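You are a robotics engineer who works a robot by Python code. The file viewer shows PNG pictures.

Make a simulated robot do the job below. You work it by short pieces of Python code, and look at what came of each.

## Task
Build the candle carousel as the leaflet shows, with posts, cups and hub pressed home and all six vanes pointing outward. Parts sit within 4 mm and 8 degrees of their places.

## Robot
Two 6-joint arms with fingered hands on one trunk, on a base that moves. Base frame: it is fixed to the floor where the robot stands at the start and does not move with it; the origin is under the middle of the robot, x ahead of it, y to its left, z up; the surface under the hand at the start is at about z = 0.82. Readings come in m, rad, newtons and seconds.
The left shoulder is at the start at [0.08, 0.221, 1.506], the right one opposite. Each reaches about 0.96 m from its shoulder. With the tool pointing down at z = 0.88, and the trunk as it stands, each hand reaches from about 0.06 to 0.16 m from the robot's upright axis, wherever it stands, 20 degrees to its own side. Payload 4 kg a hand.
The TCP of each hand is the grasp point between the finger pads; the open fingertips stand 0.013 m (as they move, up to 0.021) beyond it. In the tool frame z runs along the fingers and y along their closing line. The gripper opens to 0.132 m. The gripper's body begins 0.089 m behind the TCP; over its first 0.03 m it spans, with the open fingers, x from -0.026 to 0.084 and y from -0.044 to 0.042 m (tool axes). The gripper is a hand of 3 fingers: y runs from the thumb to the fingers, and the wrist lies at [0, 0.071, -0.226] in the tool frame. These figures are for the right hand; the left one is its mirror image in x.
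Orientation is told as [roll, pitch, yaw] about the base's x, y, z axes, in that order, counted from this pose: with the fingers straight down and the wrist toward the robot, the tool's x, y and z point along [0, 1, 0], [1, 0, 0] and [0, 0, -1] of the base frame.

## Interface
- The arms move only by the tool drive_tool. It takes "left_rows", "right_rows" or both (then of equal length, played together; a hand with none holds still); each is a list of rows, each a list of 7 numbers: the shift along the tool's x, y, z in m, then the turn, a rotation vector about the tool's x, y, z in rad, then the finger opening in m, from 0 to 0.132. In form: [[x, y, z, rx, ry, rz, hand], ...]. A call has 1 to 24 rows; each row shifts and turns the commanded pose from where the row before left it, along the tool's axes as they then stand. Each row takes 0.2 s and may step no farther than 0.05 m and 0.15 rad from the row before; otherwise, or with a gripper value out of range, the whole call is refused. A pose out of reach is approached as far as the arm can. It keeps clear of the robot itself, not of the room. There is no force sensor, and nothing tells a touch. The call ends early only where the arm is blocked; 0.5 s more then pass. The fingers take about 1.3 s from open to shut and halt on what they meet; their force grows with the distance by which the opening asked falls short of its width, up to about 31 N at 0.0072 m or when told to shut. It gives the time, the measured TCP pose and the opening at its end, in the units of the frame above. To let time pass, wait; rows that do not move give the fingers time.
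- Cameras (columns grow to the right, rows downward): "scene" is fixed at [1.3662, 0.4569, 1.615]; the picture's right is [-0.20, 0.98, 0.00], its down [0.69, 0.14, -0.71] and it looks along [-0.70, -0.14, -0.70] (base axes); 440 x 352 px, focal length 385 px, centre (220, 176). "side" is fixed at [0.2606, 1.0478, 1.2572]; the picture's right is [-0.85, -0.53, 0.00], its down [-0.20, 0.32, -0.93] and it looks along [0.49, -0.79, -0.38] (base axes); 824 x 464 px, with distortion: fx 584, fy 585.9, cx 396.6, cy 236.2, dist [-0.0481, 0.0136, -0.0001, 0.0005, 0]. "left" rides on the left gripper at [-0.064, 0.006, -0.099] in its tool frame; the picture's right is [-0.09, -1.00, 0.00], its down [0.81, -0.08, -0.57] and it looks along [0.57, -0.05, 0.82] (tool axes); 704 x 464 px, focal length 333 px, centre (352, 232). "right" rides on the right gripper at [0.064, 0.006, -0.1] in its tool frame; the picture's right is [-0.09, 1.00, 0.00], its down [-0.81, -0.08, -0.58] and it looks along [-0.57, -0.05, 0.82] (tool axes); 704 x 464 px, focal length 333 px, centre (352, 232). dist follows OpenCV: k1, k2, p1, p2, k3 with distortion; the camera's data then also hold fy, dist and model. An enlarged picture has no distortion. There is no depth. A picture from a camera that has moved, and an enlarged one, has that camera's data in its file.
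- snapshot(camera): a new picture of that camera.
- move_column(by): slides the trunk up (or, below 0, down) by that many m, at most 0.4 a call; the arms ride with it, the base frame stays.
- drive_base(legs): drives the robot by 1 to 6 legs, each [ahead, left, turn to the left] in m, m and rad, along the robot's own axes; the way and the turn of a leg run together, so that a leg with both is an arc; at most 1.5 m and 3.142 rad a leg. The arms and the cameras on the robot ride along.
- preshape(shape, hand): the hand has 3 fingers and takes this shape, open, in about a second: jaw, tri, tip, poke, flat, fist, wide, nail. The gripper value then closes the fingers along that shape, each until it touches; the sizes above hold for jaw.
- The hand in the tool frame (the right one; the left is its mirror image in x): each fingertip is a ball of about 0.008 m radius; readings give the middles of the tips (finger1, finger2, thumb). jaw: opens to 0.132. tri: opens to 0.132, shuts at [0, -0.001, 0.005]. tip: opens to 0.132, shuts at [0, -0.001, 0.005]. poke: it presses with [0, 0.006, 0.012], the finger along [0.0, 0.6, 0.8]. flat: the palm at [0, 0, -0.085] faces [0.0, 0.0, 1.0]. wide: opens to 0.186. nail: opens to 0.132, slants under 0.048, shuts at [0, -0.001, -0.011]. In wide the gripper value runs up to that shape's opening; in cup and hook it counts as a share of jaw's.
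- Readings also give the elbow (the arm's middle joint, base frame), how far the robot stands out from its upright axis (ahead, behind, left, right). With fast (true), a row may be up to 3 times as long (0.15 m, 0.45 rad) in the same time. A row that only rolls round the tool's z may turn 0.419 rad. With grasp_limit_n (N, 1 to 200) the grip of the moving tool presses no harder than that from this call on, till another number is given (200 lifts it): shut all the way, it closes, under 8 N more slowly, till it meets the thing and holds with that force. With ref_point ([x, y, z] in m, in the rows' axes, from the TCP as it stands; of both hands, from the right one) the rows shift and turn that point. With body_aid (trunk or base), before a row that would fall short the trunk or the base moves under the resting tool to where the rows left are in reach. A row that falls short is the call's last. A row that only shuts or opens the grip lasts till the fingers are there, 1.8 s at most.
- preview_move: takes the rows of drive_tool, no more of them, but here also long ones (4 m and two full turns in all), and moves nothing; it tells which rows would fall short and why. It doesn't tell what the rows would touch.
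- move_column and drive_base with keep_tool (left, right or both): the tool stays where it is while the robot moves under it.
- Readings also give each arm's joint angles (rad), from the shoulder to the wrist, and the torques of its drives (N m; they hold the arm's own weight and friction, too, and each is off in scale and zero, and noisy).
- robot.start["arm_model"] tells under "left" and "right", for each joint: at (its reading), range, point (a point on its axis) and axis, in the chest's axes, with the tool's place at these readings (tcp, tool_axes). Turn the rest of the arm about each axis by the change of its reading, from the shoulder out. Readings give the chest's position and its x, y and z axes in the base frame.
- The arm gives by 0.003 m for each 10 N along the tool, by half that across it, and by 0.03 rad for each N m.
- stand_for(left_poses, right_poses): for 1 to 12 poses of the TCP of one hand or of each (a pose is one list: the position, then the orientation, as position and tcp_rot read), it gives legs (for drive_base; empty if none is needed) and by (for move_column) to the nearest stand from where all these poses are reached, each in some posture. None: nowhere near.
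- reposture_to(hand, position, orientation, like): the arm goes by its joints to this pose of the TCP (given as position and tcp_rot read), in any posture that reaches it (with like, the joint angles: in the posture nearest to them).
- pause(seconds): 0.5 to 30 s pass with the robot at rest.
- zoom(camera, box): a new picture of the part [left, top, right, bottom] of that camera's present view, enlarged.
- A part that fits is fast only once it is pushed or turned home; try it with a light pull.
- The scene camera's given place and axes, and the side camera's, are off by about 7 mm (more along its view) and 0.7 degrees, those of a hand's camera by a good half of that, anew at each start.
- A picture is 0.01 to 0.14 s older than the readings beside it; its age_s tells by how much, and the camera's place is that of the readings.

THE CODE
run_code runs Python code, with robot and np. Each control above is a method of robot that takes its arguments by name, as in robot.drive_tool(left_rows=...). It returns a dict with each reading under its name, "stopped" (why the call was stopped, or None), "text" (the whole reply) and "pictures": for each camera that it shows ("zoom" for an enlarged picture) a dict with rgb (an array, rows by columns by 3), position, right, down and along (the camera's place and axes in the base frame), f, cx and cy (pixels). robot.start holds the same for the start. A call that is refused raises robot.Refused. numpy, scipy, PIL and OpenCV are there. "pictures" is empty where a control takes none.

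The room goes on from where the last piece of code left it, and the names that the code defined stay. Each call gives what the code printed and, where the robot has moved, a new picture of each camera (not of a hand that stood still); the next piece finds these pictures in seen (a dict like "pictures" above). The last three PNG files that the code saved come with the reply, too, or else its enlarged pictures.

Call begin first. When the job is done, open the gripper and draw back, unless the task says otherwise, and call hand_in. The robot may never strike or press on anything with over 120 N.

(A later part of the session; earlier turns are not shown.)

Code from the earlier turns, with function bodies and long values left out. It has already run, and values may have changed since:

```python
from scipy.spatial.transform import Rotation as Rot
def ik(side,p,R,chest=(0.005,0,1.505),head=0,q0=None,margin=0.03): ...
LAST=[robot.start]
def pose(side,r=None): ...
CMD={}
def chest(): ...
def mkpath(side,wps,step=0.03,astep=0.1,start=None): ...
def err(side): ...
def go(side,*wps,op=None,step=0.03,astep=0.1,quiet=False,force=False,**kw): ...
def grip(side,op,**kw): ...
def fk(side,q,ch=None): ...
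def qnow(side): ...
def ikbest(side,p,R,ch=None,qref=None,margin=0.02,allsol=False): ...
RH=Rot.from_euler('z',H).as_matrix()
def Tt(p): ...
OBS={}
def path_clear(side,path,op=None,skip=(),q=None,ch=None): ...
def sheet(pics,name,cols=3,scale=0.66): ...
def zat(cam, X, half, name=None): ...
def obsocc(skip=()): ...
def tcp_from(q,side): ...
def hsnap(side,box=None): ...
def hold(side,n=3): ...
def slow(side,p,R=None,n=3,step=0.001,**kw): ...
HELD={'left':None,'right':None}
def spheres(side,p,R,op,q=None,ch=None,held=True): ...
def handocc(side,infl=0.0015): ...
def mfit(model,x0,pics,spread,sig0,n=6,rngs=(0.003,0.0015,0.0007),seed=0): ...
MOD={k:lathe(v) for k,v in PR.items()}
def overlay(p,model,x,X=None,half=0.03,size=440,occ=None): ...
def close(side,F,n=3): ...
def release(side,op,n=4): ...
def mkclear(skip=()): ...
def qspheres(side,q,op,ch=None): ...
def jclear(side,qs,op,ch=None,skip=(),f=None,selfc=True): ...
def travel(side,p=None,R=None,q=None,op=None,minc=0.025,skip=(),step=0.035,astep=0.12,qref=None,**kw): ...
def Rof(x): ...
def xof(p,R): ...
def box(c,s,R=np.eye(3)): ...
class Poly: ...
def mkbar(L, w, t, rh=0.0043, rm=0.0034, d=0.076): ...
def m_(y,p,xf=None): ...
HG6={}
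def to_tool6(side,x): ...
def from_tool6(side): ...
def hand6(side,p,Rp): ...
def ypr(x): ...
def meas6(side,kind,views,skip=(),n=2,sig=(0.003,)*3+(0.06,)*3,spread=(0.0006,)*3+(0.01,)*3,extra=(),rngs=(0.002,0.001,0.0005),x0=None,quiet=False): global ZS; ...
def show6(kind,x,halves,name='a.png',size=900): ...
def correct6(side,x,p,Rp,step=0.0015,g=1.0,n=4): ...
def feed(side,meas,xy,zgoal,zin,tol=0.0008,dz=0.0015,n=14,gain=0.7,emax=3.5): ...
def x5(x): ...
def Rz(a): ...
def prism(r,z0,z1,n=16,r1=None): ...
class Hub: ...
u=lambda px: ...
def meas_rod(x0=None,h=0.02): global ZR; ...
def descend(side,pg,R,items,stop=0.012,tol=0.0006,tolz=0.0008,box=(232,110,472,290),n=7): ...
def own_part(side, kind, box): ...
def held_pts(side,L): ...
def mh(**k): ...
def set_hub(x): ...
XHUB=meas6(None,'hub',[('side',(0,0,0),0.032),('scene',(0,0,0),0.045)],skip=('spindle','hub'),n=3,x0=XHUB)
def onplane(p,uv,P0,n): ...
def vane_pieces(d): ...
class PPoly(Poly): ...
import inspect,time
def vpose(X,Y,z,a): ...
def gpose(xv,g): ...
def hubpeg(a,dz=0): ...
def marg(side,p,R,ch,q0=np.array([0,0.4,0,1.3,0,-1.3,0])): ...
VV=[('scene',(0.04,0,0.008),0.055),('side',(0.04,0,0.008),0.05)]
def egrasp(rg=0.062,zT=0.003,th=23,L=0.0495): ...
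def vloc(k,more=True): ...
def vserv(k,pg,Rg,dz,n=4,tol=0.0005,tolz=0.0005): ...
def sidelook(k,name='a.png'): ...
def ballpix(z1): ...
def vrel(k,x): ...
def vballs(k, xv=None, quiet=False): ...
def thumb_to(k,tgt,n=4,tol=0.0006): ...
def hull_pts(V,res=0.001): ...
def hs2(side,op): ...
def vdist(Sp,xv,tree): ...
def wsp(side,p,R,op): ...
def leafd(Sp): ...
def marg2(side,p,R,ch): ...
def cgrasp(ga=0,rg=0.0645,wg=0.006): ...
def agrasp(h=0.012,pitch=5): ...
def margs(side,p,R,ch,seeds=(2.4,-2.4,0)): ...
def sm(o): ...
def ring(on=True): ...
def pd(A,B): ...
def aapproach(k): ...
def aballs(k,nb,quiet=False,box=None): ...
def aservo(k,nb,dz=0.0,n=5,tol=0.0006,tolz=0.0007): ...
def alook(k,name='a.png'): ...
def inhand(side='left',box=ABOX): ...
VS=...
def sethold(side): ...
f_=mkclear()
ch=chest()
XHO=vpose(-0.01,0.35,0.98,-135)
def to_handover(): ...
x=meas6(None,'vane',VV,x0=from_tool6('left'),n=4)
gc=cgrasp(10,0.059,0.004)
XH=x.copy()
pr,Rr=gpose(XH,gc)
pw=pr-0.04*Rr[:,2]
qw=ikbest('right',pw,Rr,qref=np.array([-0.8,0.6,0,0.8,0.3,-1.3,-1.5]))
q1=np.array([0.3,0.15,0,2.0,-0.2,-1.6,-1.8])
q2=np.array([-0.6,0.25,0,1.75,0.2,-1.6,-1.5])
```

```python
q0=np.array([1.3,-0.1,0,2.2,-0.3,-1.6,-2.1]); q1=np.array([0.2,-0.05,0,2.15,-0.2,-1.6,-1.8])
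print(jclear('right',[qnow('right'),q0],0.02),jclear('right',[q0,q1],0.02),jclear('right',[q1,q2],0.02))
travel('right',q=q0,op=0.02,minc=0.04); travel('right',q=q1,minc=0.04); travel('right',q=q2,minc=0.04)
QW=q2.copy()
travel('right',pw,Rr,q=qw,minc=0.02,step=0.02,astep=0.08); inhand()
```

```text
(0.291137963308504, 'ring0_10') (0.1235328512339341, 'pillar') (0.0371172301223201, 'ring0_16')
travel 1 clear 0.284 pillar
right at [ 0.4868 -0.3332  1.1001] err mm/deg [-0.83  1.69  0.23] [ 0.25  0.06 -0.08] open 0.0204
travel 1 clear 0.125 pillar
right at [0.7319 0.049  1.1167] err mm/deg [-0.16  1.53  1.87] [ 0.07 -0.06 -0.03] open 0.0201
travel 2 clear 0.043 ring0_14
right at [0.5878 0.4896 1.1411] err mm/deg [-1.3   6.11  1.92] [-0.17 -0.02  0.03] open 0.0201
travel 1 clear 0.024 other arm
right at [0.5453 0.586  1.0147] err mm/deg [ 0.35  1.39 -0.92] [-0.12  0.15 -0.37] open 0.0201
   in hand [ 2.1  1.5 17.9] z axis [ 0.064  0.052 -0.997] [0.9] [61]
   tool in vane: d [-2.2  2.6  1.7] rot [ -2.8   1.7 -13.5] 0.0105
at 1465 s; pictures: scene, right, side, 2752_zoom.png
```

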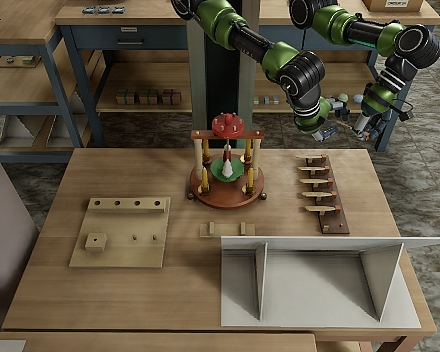

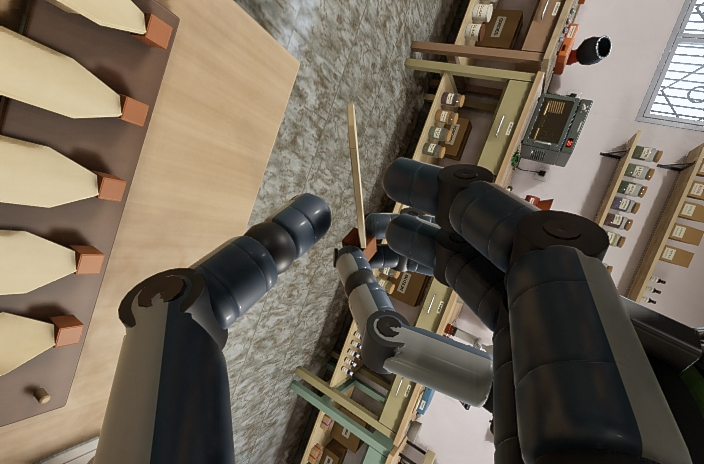

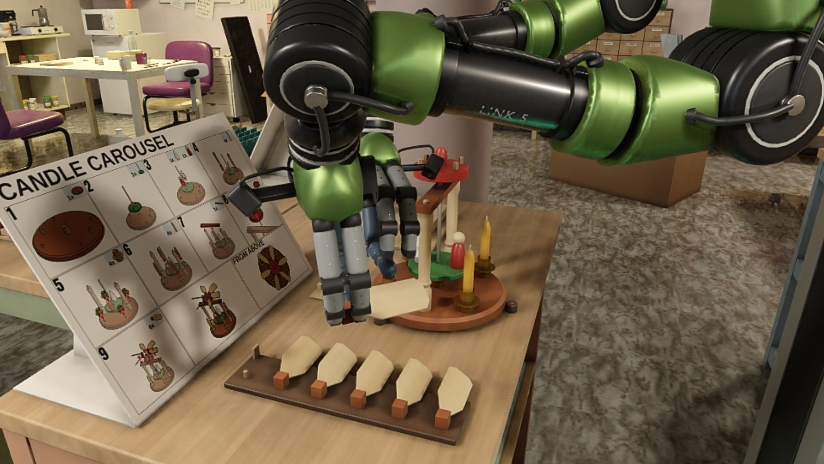

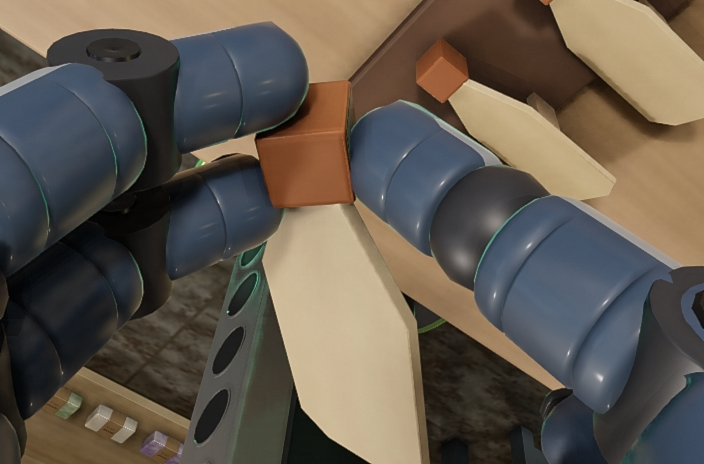

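```python
CBOX=[230,90,530,288]
def crel(xw,quiet=False,box=None,sig=(0.0012,)*3+(0.025,)*3):
    # the right tool in the vane's frame, from the right camera with the world estimate as prior
    hp=hsnap('right',box or CBOX); hp['occ']=np.r_[hp['occ'],handocc('left')]; P,R=tcp_from(hp,'right')
    x,info=mfit(MOD['vane'],xw,[hp],np.r_[[0.0007]*3,[0.01]*3],sig,n=4,rngs=(0.003,0.0012,0.0005))
    Rv=Rof(x); pt=Rv.T@(P-x[:3]); Rt=Rv.T@R; crel.pic=hp; crel.x=x
    d=gc[1].T@(pt+Rt[:,2]*0.0045-gc[0]-gc[1][:,2]*0.0045); r=Rot.from_matrix(gc[1].T@Rt).as_rotvec()
    crel.g=(R.T@(x[:3]-P),R.T@Rv)
    if not quiet: print('  tool off (tool axes)',(d*1000).round(1),'rot',np.degrees(r).round(1),info['inl'],info['n'],LAST[0]['right_opening'])
    return d,r
def cmove(d,r,dz=0.0,step=0.002,g_=1.0):
    p,R=CMD['right']; R2=R@Rot.from_rotvec(-r*g_).as_matrix()
    slow('right',p+R[:,2]*0.0045-R@(d*g_-[0,0,dz*g_])-R2[:,2]*0.0045,R2,step=step)
XH=meas6(None,'vane',VV,x0=XH,n=3)
d,r=crel(XH); cmove(d,r,-0.018,step=0.004); d,r=crel(XH)
sheet([overlay(crel.pic,MOD['vane'],crel.x,crel.x[:3]+Rof(crel.x)@[0.04,0,0.01],0.045,900)],'a.png',cols=1,scale=1)
```

```text
vane [-0.0094  0.3504  0.9788] rot [   0.23    1.39 -132.38] [0.76, 0.69] [38, 55]
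  tool off (tool axes) [  0.  -0. -38.] rot [ 0.6 -1.3  0.1] [0.81] [36] 0.0201
  tool off (tool axes) [ -1.5   1.6 -18.6] rot [-0.6  1.9  0.2] [0.82] [40] 0.0201
at 1467 s; pictures: scene, right, side, a.png
```

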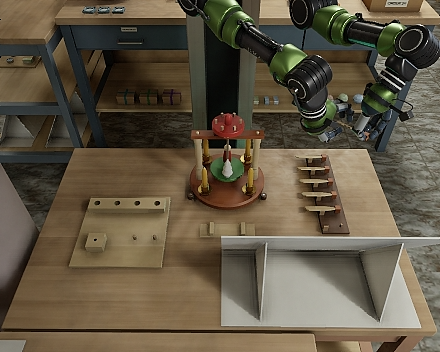

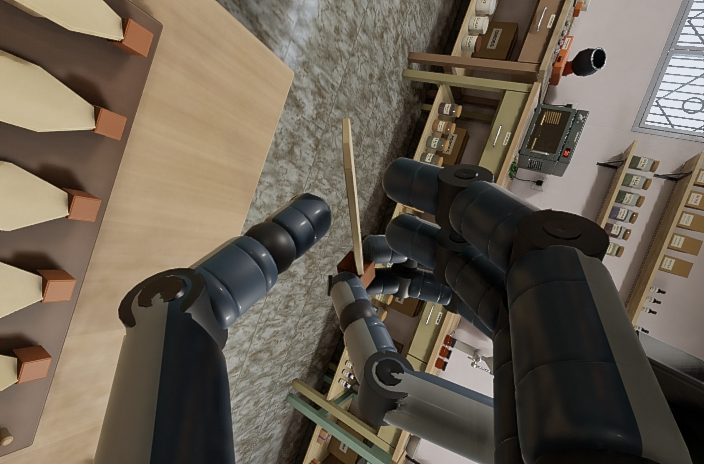

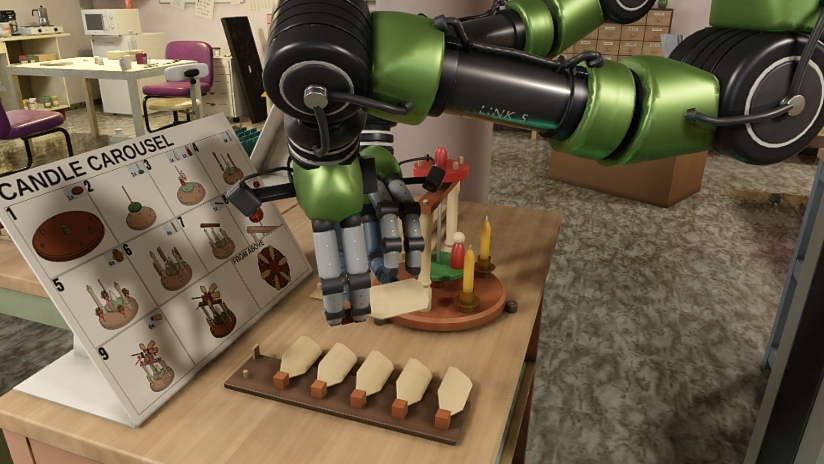

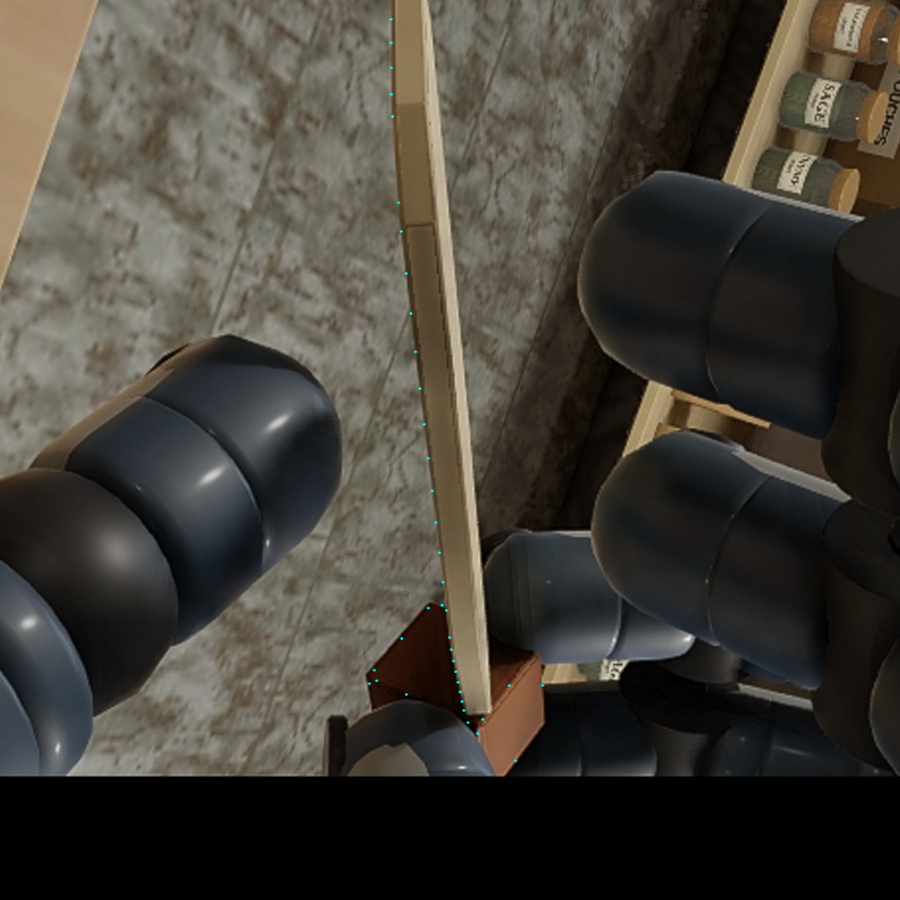

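```python
def cboth(xw):
    d,r=crel(xw,quiet=True); P,R=pose('right'); Rv=Rof(xw); pt=Rv.T@(P-xw[:3]); Rt=Rv.T@R
    dw=gc[1].T@(pt+Rt[:,2]*0.0045-gc[0]-gc[1][:,2]*0.0045); rw=Rot.from_matrix(gc[1].T@Rt).as_rotvec()
    print('  cam',(d*1000).round(1),np.degrees(r).round(1),'world',(dw*1000).round(1),np.degrees(rw).round(1),LAST[0]['right_opening'])
    return np.array([dw[0],d[1],dw[2]]),np.array([(r[0]+rw[0])/2,rw[1],r[2]])
d,r=cboth(XH); cmove(d,r,0.0,step=0.002)
for i in range(3):
    d,r=cboth(XH)
    if abs(d[1])<0.0005 and np.abs(d).max()<0.0015: break
    cmove(d,r*0.5,0.0,step=0.001,g_=0.8)
grip('right',0.010,quiet=True); hold('right',2); d,r=cboth(XH)
def hlook(name='a.png'):
    X=XH[:3]+Rof(XH)@[0.04,0,0.01]
    sheet([zat('side',X,0.04),hsnap('right',[260,130,460,262]),zat('scene',X,0.05),hsnap('left',[240,150,540,348])],name,cols=2,scale=1.1)
hlook()
```

```text
cam [ -1.3   1.6 -17.8] [-0.7  1.1  0.2] world [ -0.8   2.  -18.8] [-0.6  1.2  0.4] 0.0201
  cam [-0.7  1.6 -2.1] [0.6 0.6 1.1] world [ 1.1  1.2 -1.4] [ 0.3 -0.1  0.1] 0.0201
  cam [ 0.8 -0.6 -0.7] [ 0.7 -0.2 -0.5] world [ 2.2 -0.3  0.5] [-0.1 -0.2  0. ] 0.0201
  cam [-0.5 -0.2  1.4] [ 0.8 -0.3 -0.7] world [-0.8  0.4  0.9] [-0.2  0.4 -0.2] 0.0201
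  cam [-0.6  0.1  1.9] [ 0.4 -1.  -0.6] world [-1.3  0.6  0.7] [-0.2  0.4 -0.3] 0.0109
at 1473 s; pictures: scene, right, side, a.png
```

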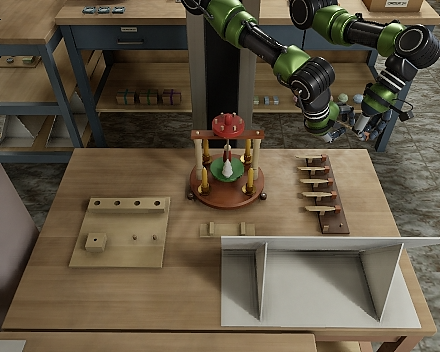

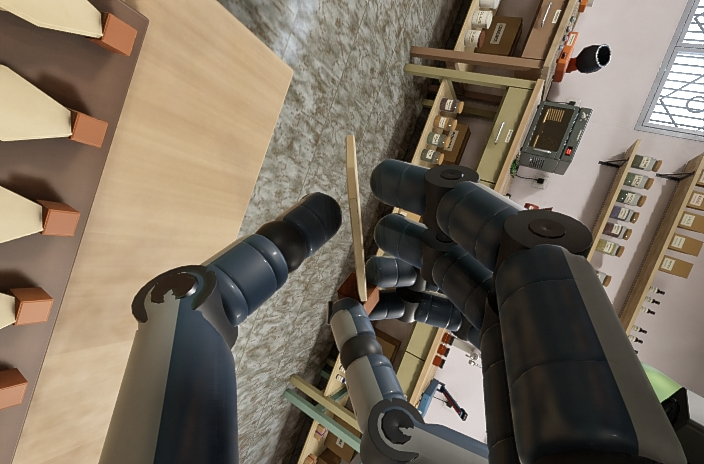

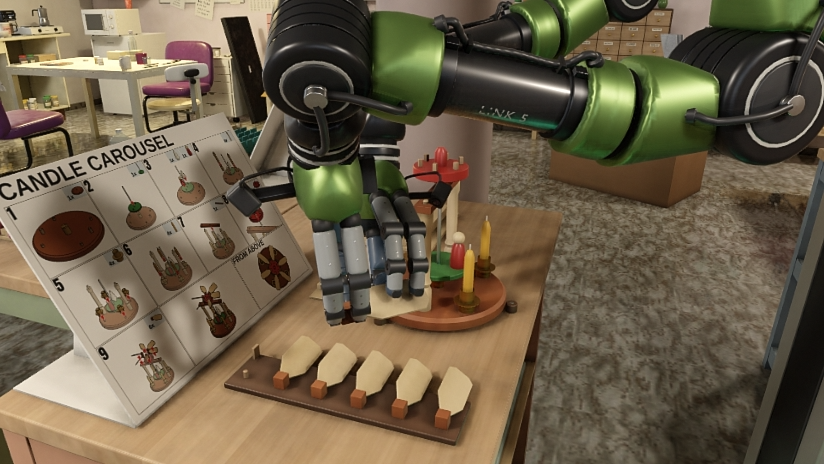

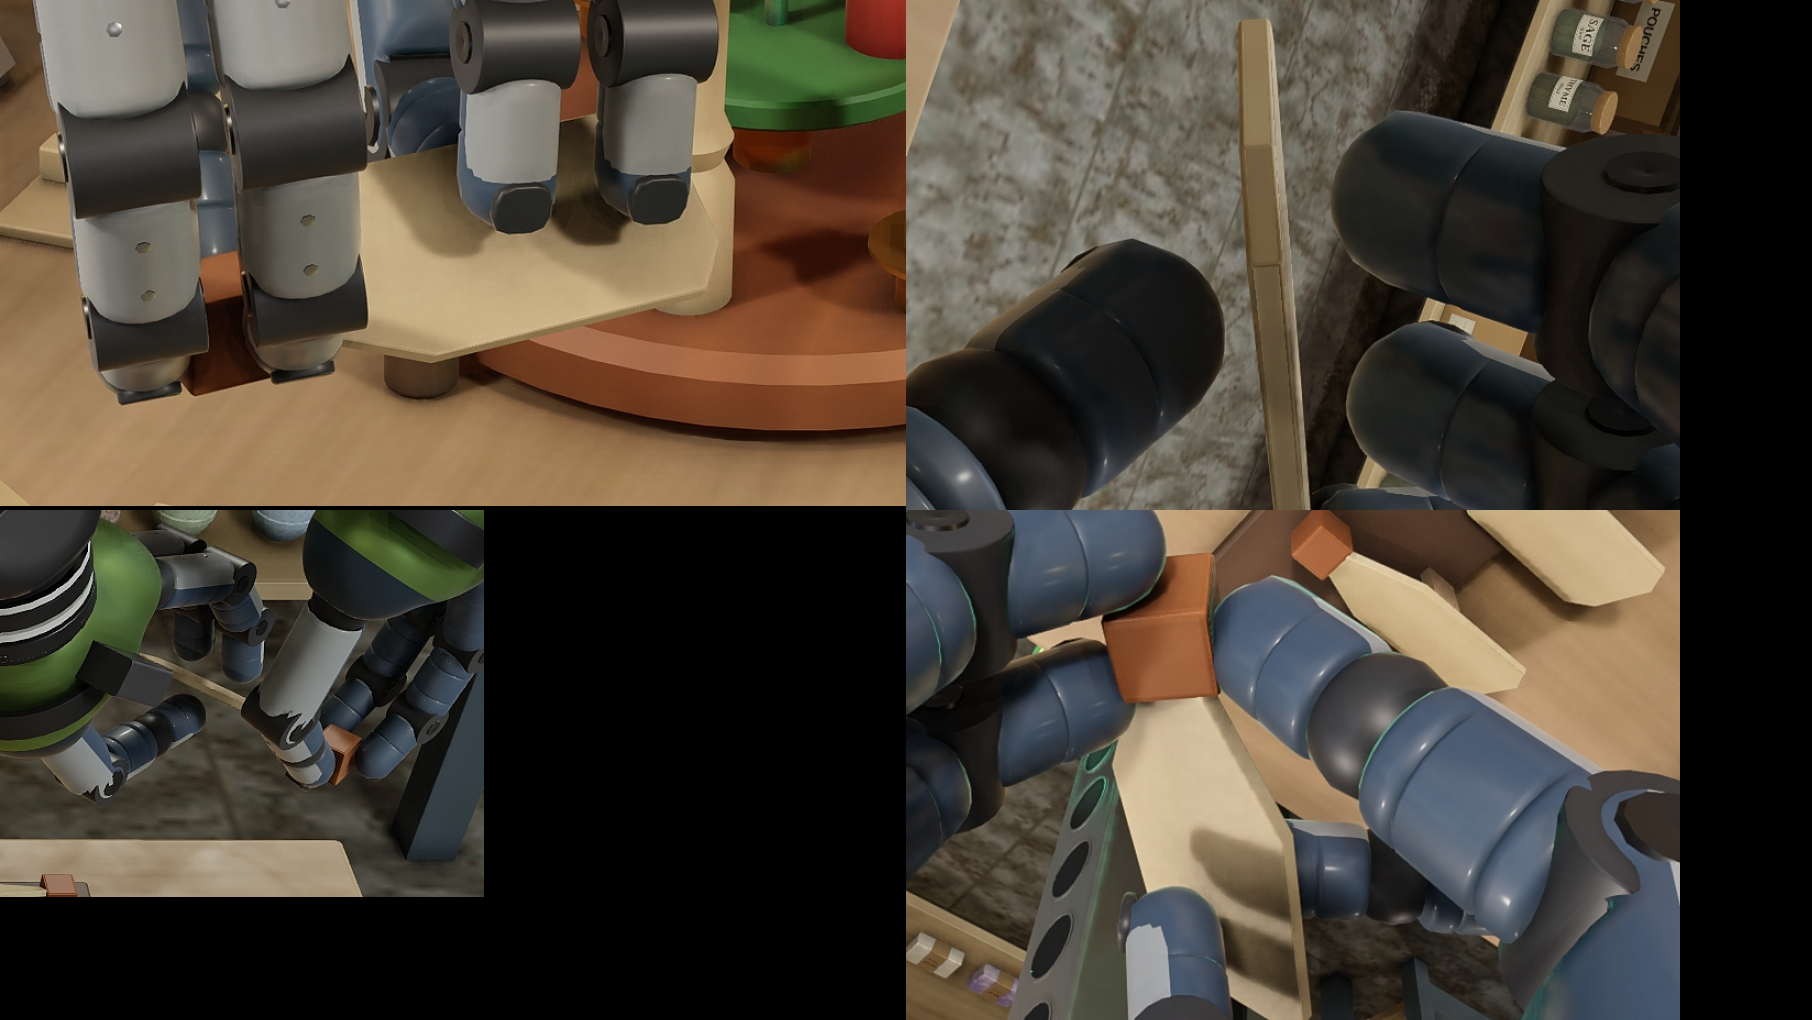

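```python
close('right',8); d,r=cboth(XH); hlook()
```

```text
closed 0.0016 [[0.0118, 0.0067, 0.0046], [-0.0124, 0.0072, 0.0052], [0.0, -0.0088, 0.003]]
  cam [-1.   0.1  1.4] [ 0.1 -0.7 -0.2] world [-1.3  0.6  0.7] [-0.2  0.4 -0.3] 0.0016
at 1475 s; pictures: scene, right, side, a.png
```

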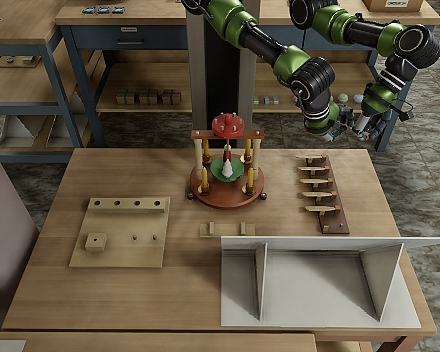

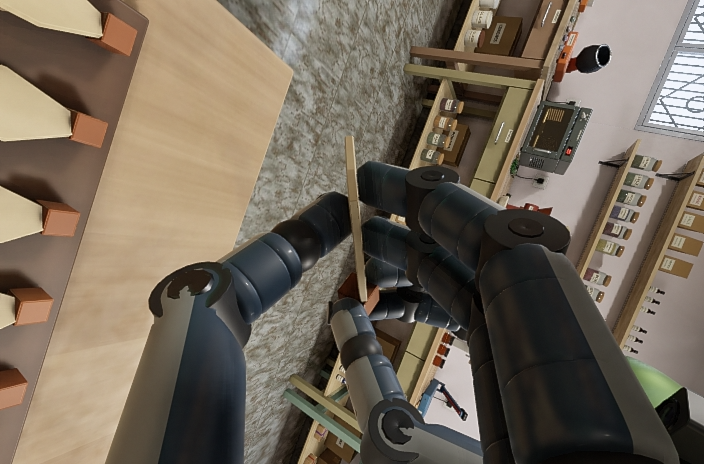

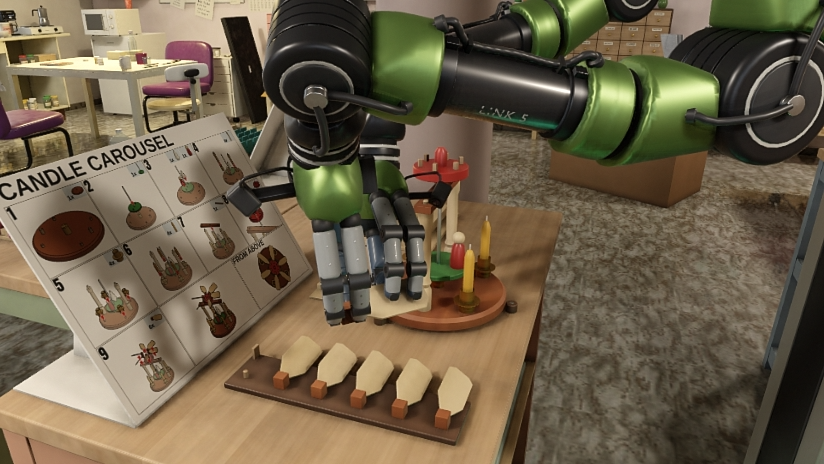

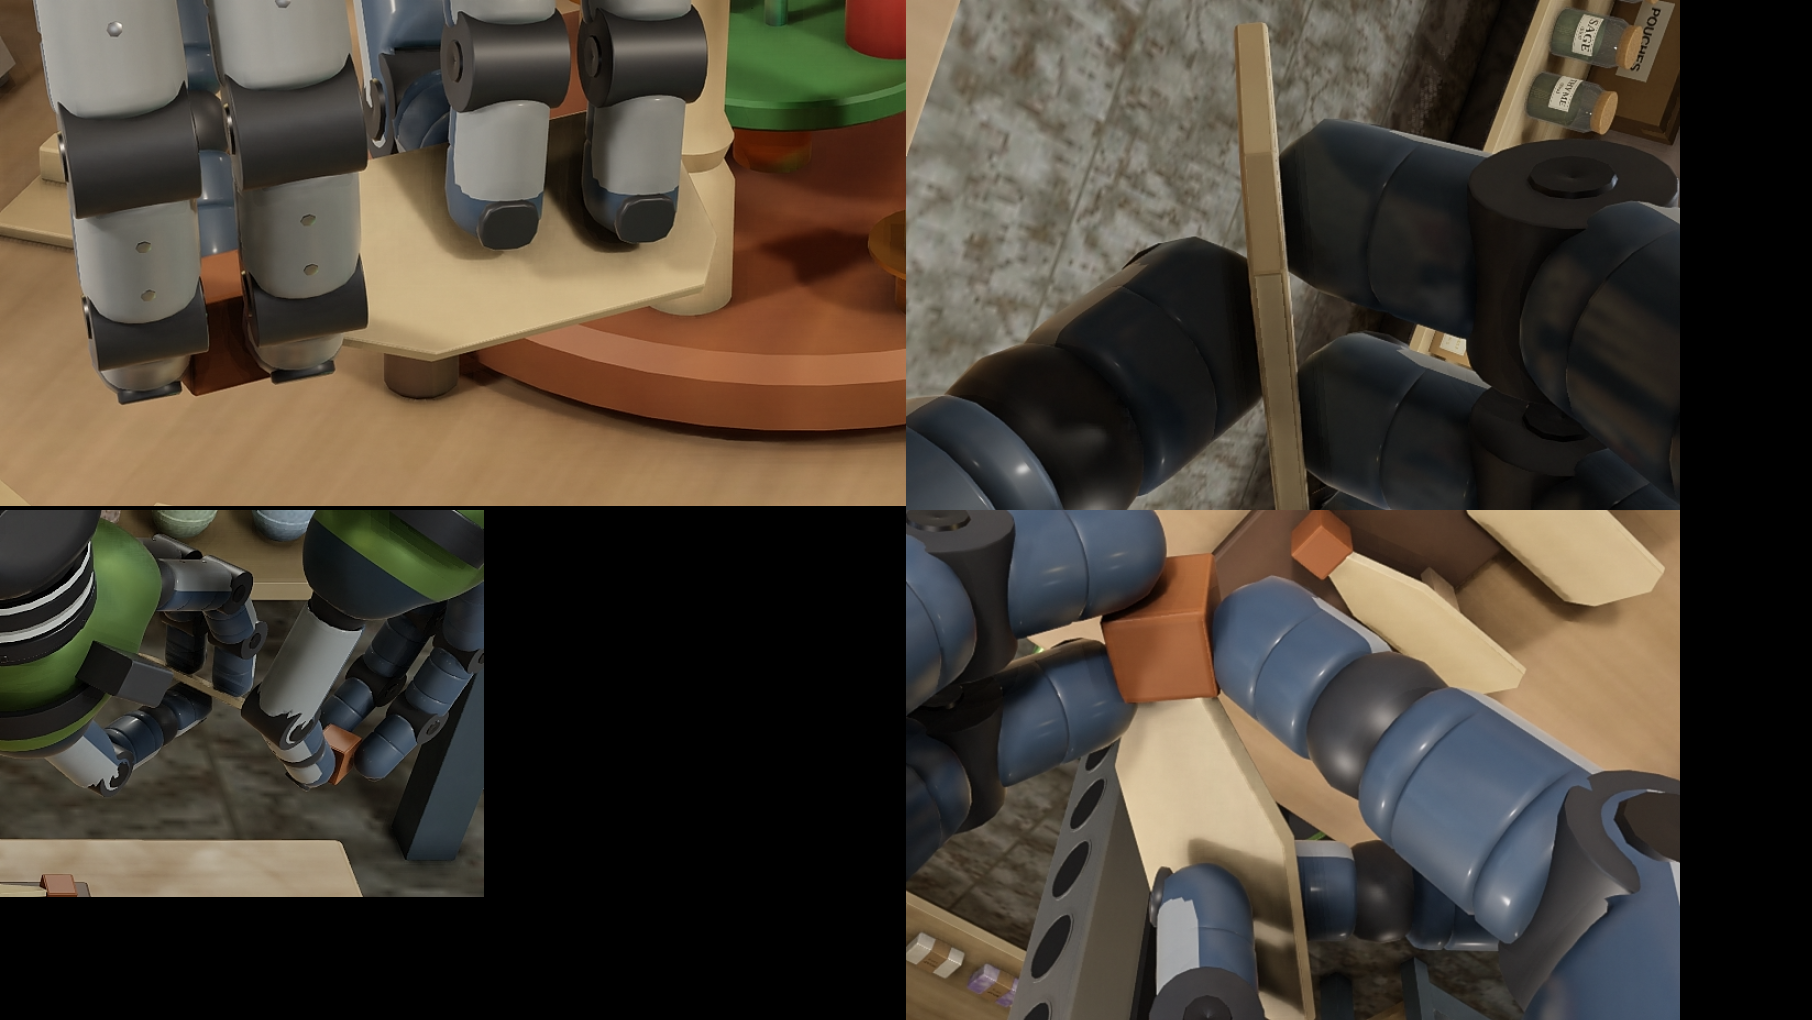

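```python
def letgo():
    release('left',0.028,n=4); HELD['left']=None; hold('left',2)
    p,R=CMD['left']; Rv=Rof(XH)
    slow('left',p+Rv@[-0.012,0,0.012],step=0.003); go('left',(p+Rv@[-0.03,0,0.035],R),step=0.008,quiet=True)
    HG6['right']=to_tool6('right',XH)
letgo()
x=meas6('right','vane',[('scene',(0.03,0,0.008),0.05),('side',(0.035,0,0.008),0.045)],n=4,extra=[hsnap('right',[230,110,530,330])]); sethold('right')
Rv=Rof(XH); print((Rv.T@(x[:3]-XH[:3])*1000).round(1),np.degrees(Rot.from_matrix(Rv.T@Rof(x)).as_rotvec()).round(1),LAST[0]['right_opening'])
sheet([overlay(z_,MOD['vane'],x,x[:3]+Rof(x)@[0.035,0,0.01],0.06,640) for z_ in ZS],'a.png',cols=3,scale=1)
```

```text
vane [-0.0089  0.3505  0.979 ] rot [   1.13   -1.89 -131.5 ] hand [-55.6  -9.8  22.9] err [-2.9  2.3  1.4] 0.0016 [0.25, 0.82, 0.77] [40, 85, 83]
[-0.4  0.3  0.3] [ 2.7 -0.4  0.9] 0.0016
at 1482 s; pictures: scene, left, side, a.png
```

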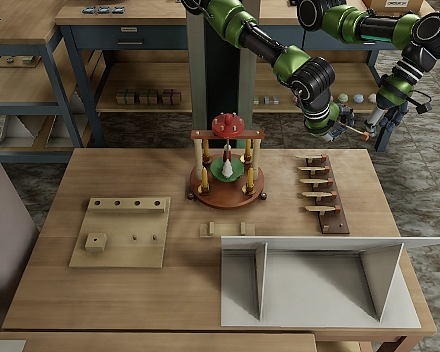

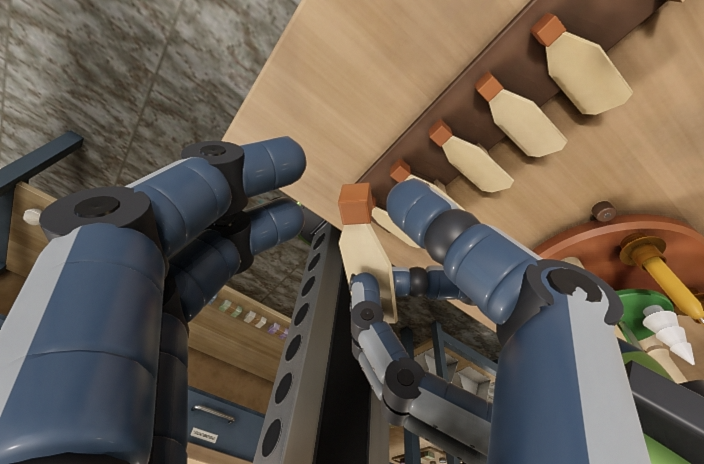

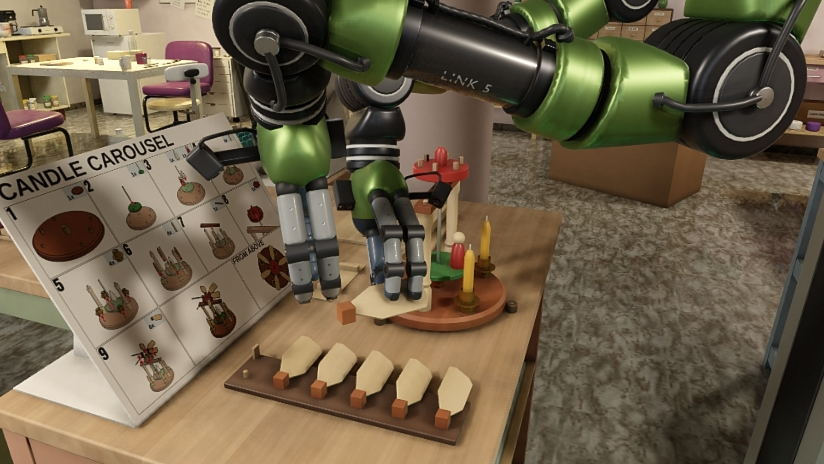

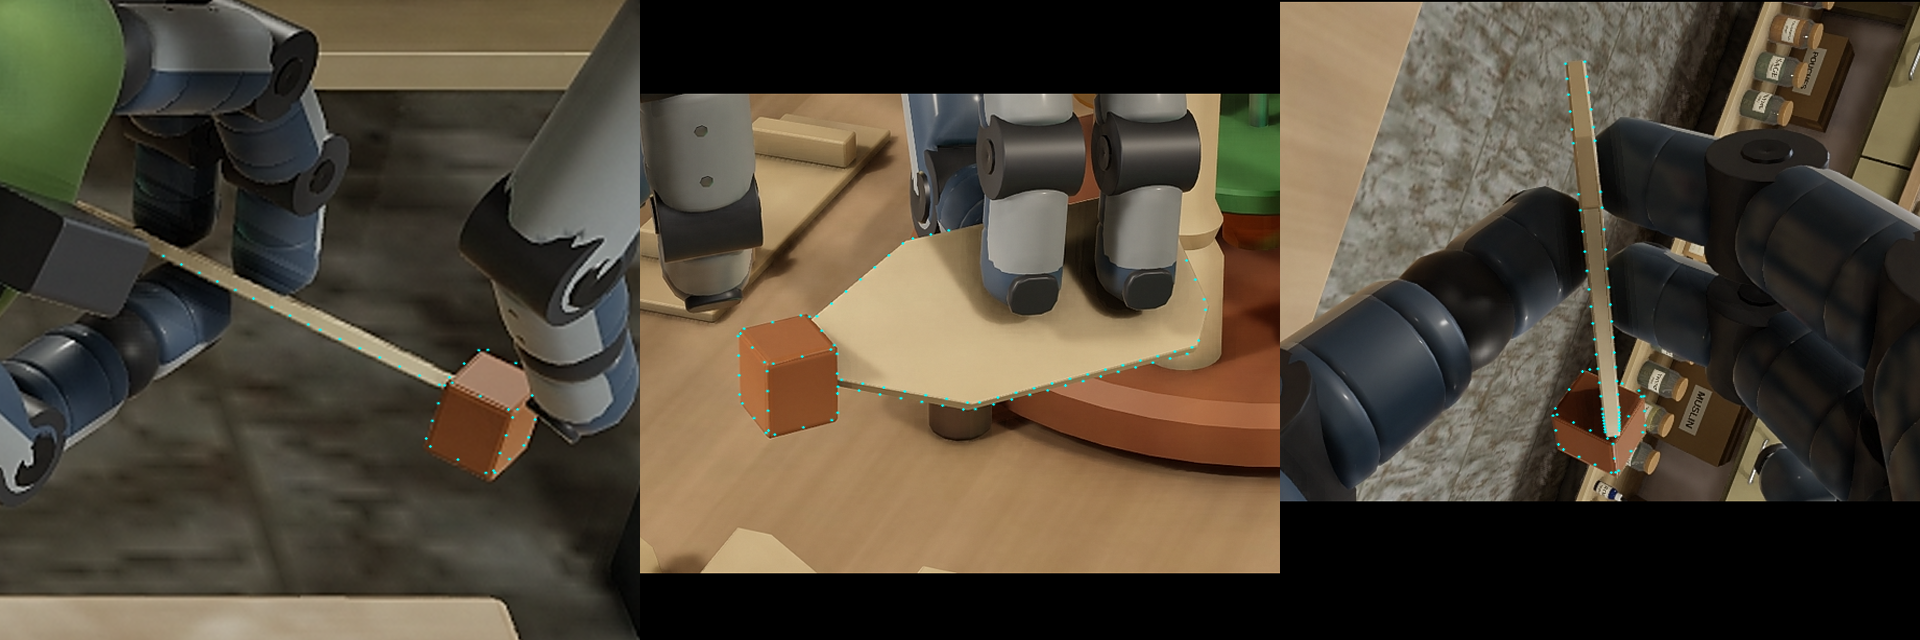

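```python
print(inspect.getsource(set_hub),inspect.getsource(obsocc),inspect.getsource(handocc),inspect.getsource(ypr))
def pegpose(xh,a,dz=0.0):
    # seat of the vane on the hub's peg nearest to table angle a
    Rh=Rof(xh); a0=ypr(xh)[2]; k=round((a-a0)/60); Rk=Rh@Rot.from_euler('z',60*k,degrees=True).as_matrix()
    return xof(xh[:3]+Rk@[0.03,0,dz],Rk)
def vhand(xv): return hand6('right',xv[:3],Rof(xv))
def to_hub(a=-209,dz=0.028):
    x=from_tool6('right'); Rv=Rof(x); xt=pegpose(XHUB,a,dz)
    wps=[vhand(xof(x[:3]+Rv@[0.02,0.01,0.0],Rv)),vhand(vpose(-0.04,0.25,1.06,-150)),vhand(vpose(-0.04,0.12,1.09,-180)),vhand(pegpose(XHUB,a,0.05)),vhand(xt)]
    path=mkpath('right',wps,0.015,0.06); q=qnow('right'); qs=[q]; c,h=chest()
    for p,R in path: q,e=ik('right',p,R,c,h,q,margin=0.0); qs.append(q); assert e<1e-3
    b=jclear('right',qs,0.004,skip=('ring',)); print('clear',b,jclear('right',qs[5:],0.004,skip=('ring',)))
    assert b[0]>0.008
    go('right',*wps,step=0.015,astep=0.06,quiet=True); hold('right',2)
print(ypr(XHUB),Tt(XHUB[:3]))
to_hub()
```

```text
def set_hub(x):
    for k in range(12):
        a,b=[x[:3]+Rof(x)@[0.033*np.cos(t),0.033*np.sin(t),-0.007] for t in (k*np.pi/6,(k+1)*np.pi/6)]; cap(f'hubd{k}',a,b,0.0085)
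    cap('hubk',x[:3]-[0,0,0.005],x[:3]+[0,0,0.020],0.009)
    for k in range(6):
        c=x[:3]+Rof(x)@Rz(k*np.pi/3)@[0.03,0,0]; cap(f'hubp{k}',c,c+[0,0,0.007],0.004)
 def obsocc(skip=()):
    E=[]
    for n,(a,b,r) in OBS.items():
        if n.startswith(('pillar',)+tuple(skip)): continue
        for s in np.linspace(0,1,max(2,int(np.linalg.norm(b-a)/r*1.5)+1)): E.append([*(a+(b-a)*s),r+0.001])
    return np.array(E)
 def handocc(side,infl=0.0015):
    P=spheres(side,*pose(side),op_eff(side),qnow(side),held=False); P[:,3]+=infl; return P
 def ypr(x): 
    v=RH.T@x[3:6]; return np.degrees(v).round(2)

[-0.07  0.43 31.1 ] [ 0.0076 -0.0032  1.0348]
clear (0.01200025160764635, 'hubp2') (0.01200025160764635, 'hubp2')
at 1490 s; pictures: scene, right, side
```

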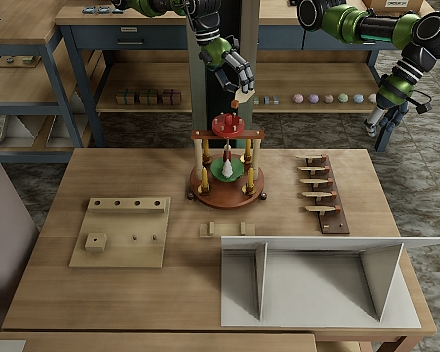

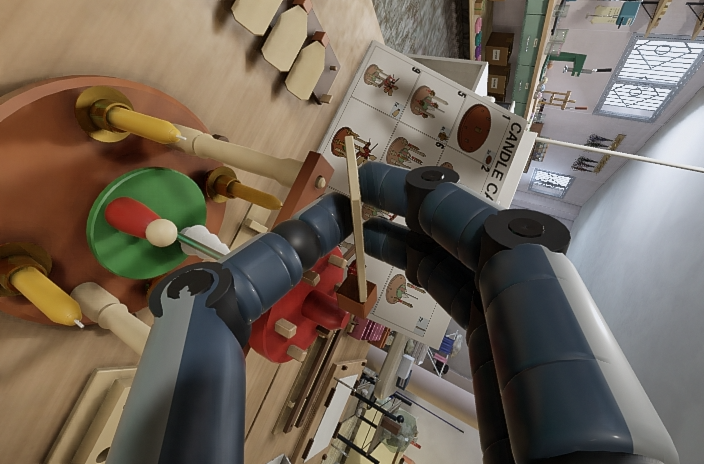

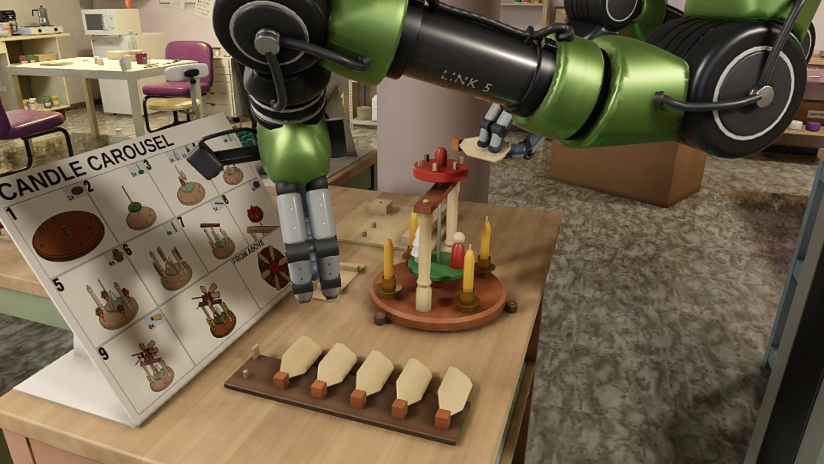

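```python
ring(False)
MV=[]   # mounted vanes: angles relative to the hub's frame
def vocc(xv,infl=0.001):
    P=np.array([[0,0,0.0075,0.0095]]+[[r,w*0.819,0.0102+w*0.574,0.0042] for r in np.arange(0.009,0.083,0.005) for w in np.linspace(-1,1,6)*(np.interp(r,[0.007,0.03,0.078,0.084],[0.006,0.0175,0.0175,0.01])-0.003)])
    return np.c_[P[:,:3]@Rof(xv).T+xv[:3],P[:,3]+infl]
def mounted(xh=None):
    xh=XHUB if xh is None else xh; return [pegpose(xh,a) for a in MV]
def both(a=-209,hub=True,quiet=False,n=2):
    global ZS,XHUB,ZH
    x0=from_tool6('right'); c=XHUB[:3]
    ZS=[zat('scene',c+RH@[-0.035,0.015,0.008],0.05),zat('side',c+RH@[-0.035,0.012,0.006],0.042)]
    base=np.r_[handocc('right'),handocc('left')]; mo=[vocc(v) for v in mounted()]
    if hub:
        ZH=[dict(z_,occ=np.concatenate([base,vocc(x0)]+mo)) for z_ in ZS]
        XHUB,ih=mfit(MOD['hub'],XHUB,ZH,np.r_[[0.0004]*3,0.002,0.002,0.015],(0.0015,0.0015,0.0005,0.006,0.006,0.05),n=n,rngs=(0.002,0.001,0.0005))
    else: ih={'inl':'-'}
    kn=np.array([[*(c+[0,0,z]),0.0095] for z in (0.005,0.012,0.019)])
    for z_ in ZS: z_['occ']=np.concatenate([base,kn]+mo)
    x,iv=mfit(MOD['vane'],x0,ZS,np.r_[[0.0006]*3,[0.01]*3],(0.003,)*3+(0.04,)*3,n=n+1,rngs=(0.002,0.001,0.0005))
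    HG6['right']=to_tool6('right',x); xt=pegpose(XHUB,a); Rt=Rof(xt)
    both.e=Rt.T@(x[:3]-xt[:3]); both.r=np.degrees(Rot.from_matrix(Rt.T@Rof(x)).as_rotvec()); both.xt=xt
    if not quiet: print('  hub',Tt(XHUB[:3]),ypr(XHUB),ih['inl'],'| vane off',(both.e*1000).round(1),both.r.round(1),iv['inl'],iv['n'],'hand',(HG6['right'][0]*1000).round(1),'err',err('right')[0].round(1))
    both.x=x; return x
def showboth(name='a.png'):
    ims=[]
    for z_,zh in zip(ZS,ZH):
        c=XHUB[:3]+RH@[-0.035,0.015,0.008]; a=overlay(z_,MOD['vane'],both.x,c,0.07,900); b=overlay(zh,MOD['hub'],XHUB,c,0.07,900)
        m=(b[...,0]<40)&(b[...,1]>200)&(b[...,2]>200); a=a.copy(); a[m]=[255,255,0]; ims.append(a)
    sheet(ims,name,cols=2,scale=1)
x=both(n=3); showboth()
```

```text
hub [ 0.0075 -0.0032  1.0348] [-0.14  0.46 31.07] [0.54, 0.59] | vane off [ 3.6  0.3 29.7] [-0.2 -0.2 -0.7] [0.59, 0.7] [66, 86] hand [-55.9 -10.4  21. ] err [-2.9  2.7  1.1]
at 1490 s; pictures: a.png
```

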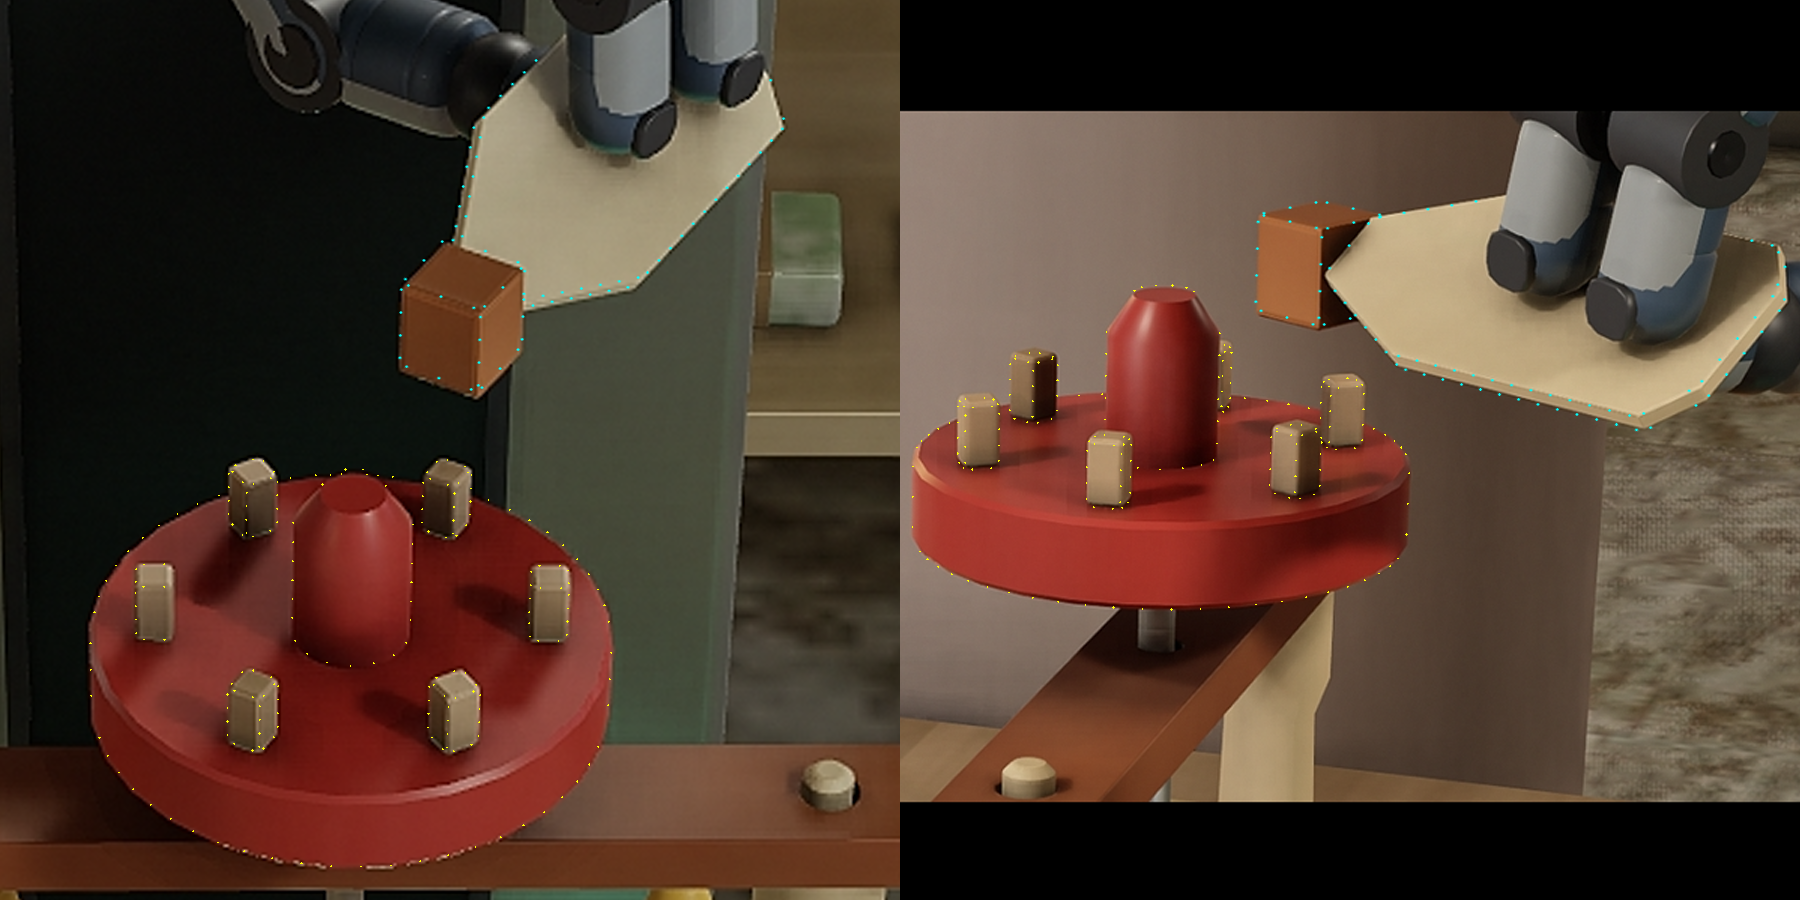

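```python
def align(a=-209,dz=0.0135,n=5,tol=0.0005):
    for i in range(n):
        e=both.e-[0,0,dz]
        if np.linalg.norm(e[:2])<tol and abs(e[2])<0.001 and np.abs(both.r).max()<1.2: return True
        xt=pegpose(XHUB,a,dz); big=np.linalg.norm(e)>0.003
        if np.abs(both.r).max()>0.7: correct6('right',both.x,xt[:3],Rof(xt),step=0.0015,g=0.8)
        else: slow('right',CMD['right'][0]-Rof(xt)@e*(1 if big else 0.7),step=0.002 if big else 0.0007,n=4)
        both(a,hub=False)
    return False
print(align()); both(); showboth()
```

```text
hub [ 0.0075 -0.0032  1.0348] [-0.14  0.46 31.07] - | vane off [-1.4  0.3 13.7] [-0.3 -0.2 -0.6] [0.62, 0.74] [61, 84] hand [-55.5 -11.   22.1] err [-1.7  1.1  2.5]
  hub [ 0.0075 -0.0032  1.0348] [-0.14  0.46 31.07] - | vane off [-0.5 -1.2 13.4] [-0.3 -0.2 -0.7] [0.69, 0.69] [61, 85] hand [-55.9 -11.6  21.9] err [-1.5  3.   2.7]
  hub [ 0.0075 -0.0032  1.0348] [-0.14  0.46 31.07] - | vane off [-1.   0.5 12.7] [ 3.3  0.1 -0.4] [0.72, 0.63] [68, 70] hand [-55.4 -11.5  20.5] err [0.1 2.7 1.1]
  hub [ 0.0075 -0.0032  1.0348] [-0.14  0.46 31.07] - | vane off [ 1.  -0.1 14.6] [-2.6 -0.4 -0.7] [0.59, 0.7] [68, 84] hand [-55.4 -11.2  21.7] err [-1.3  2.3  2.7]
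  hub [ 0.0075 -0.0032  1.0348] [-0.14  0.46 31.07] - | vane off [ 0.4  0.6 13.8] [-0.5 -0.2  0.2] [0.52, 0.69] [62, 85] hand [-56.2 -10.1  21.6] err [-2.8  1.5  1.9]
False
  hub [ 0.0075 -0.0032  1.0346] [ 0.35  0.33 31.09] [0.62, 0.53] | vane off [ 0.5  0.5 13.8] [-0.1  0.1  0.2] [0.52, 0.68] [64, 84] hand [-56.2 -10.1  21.6] err [-2.8  1.5  1.9]
at 1497 s; pictures: scene, right, side, a.png
```

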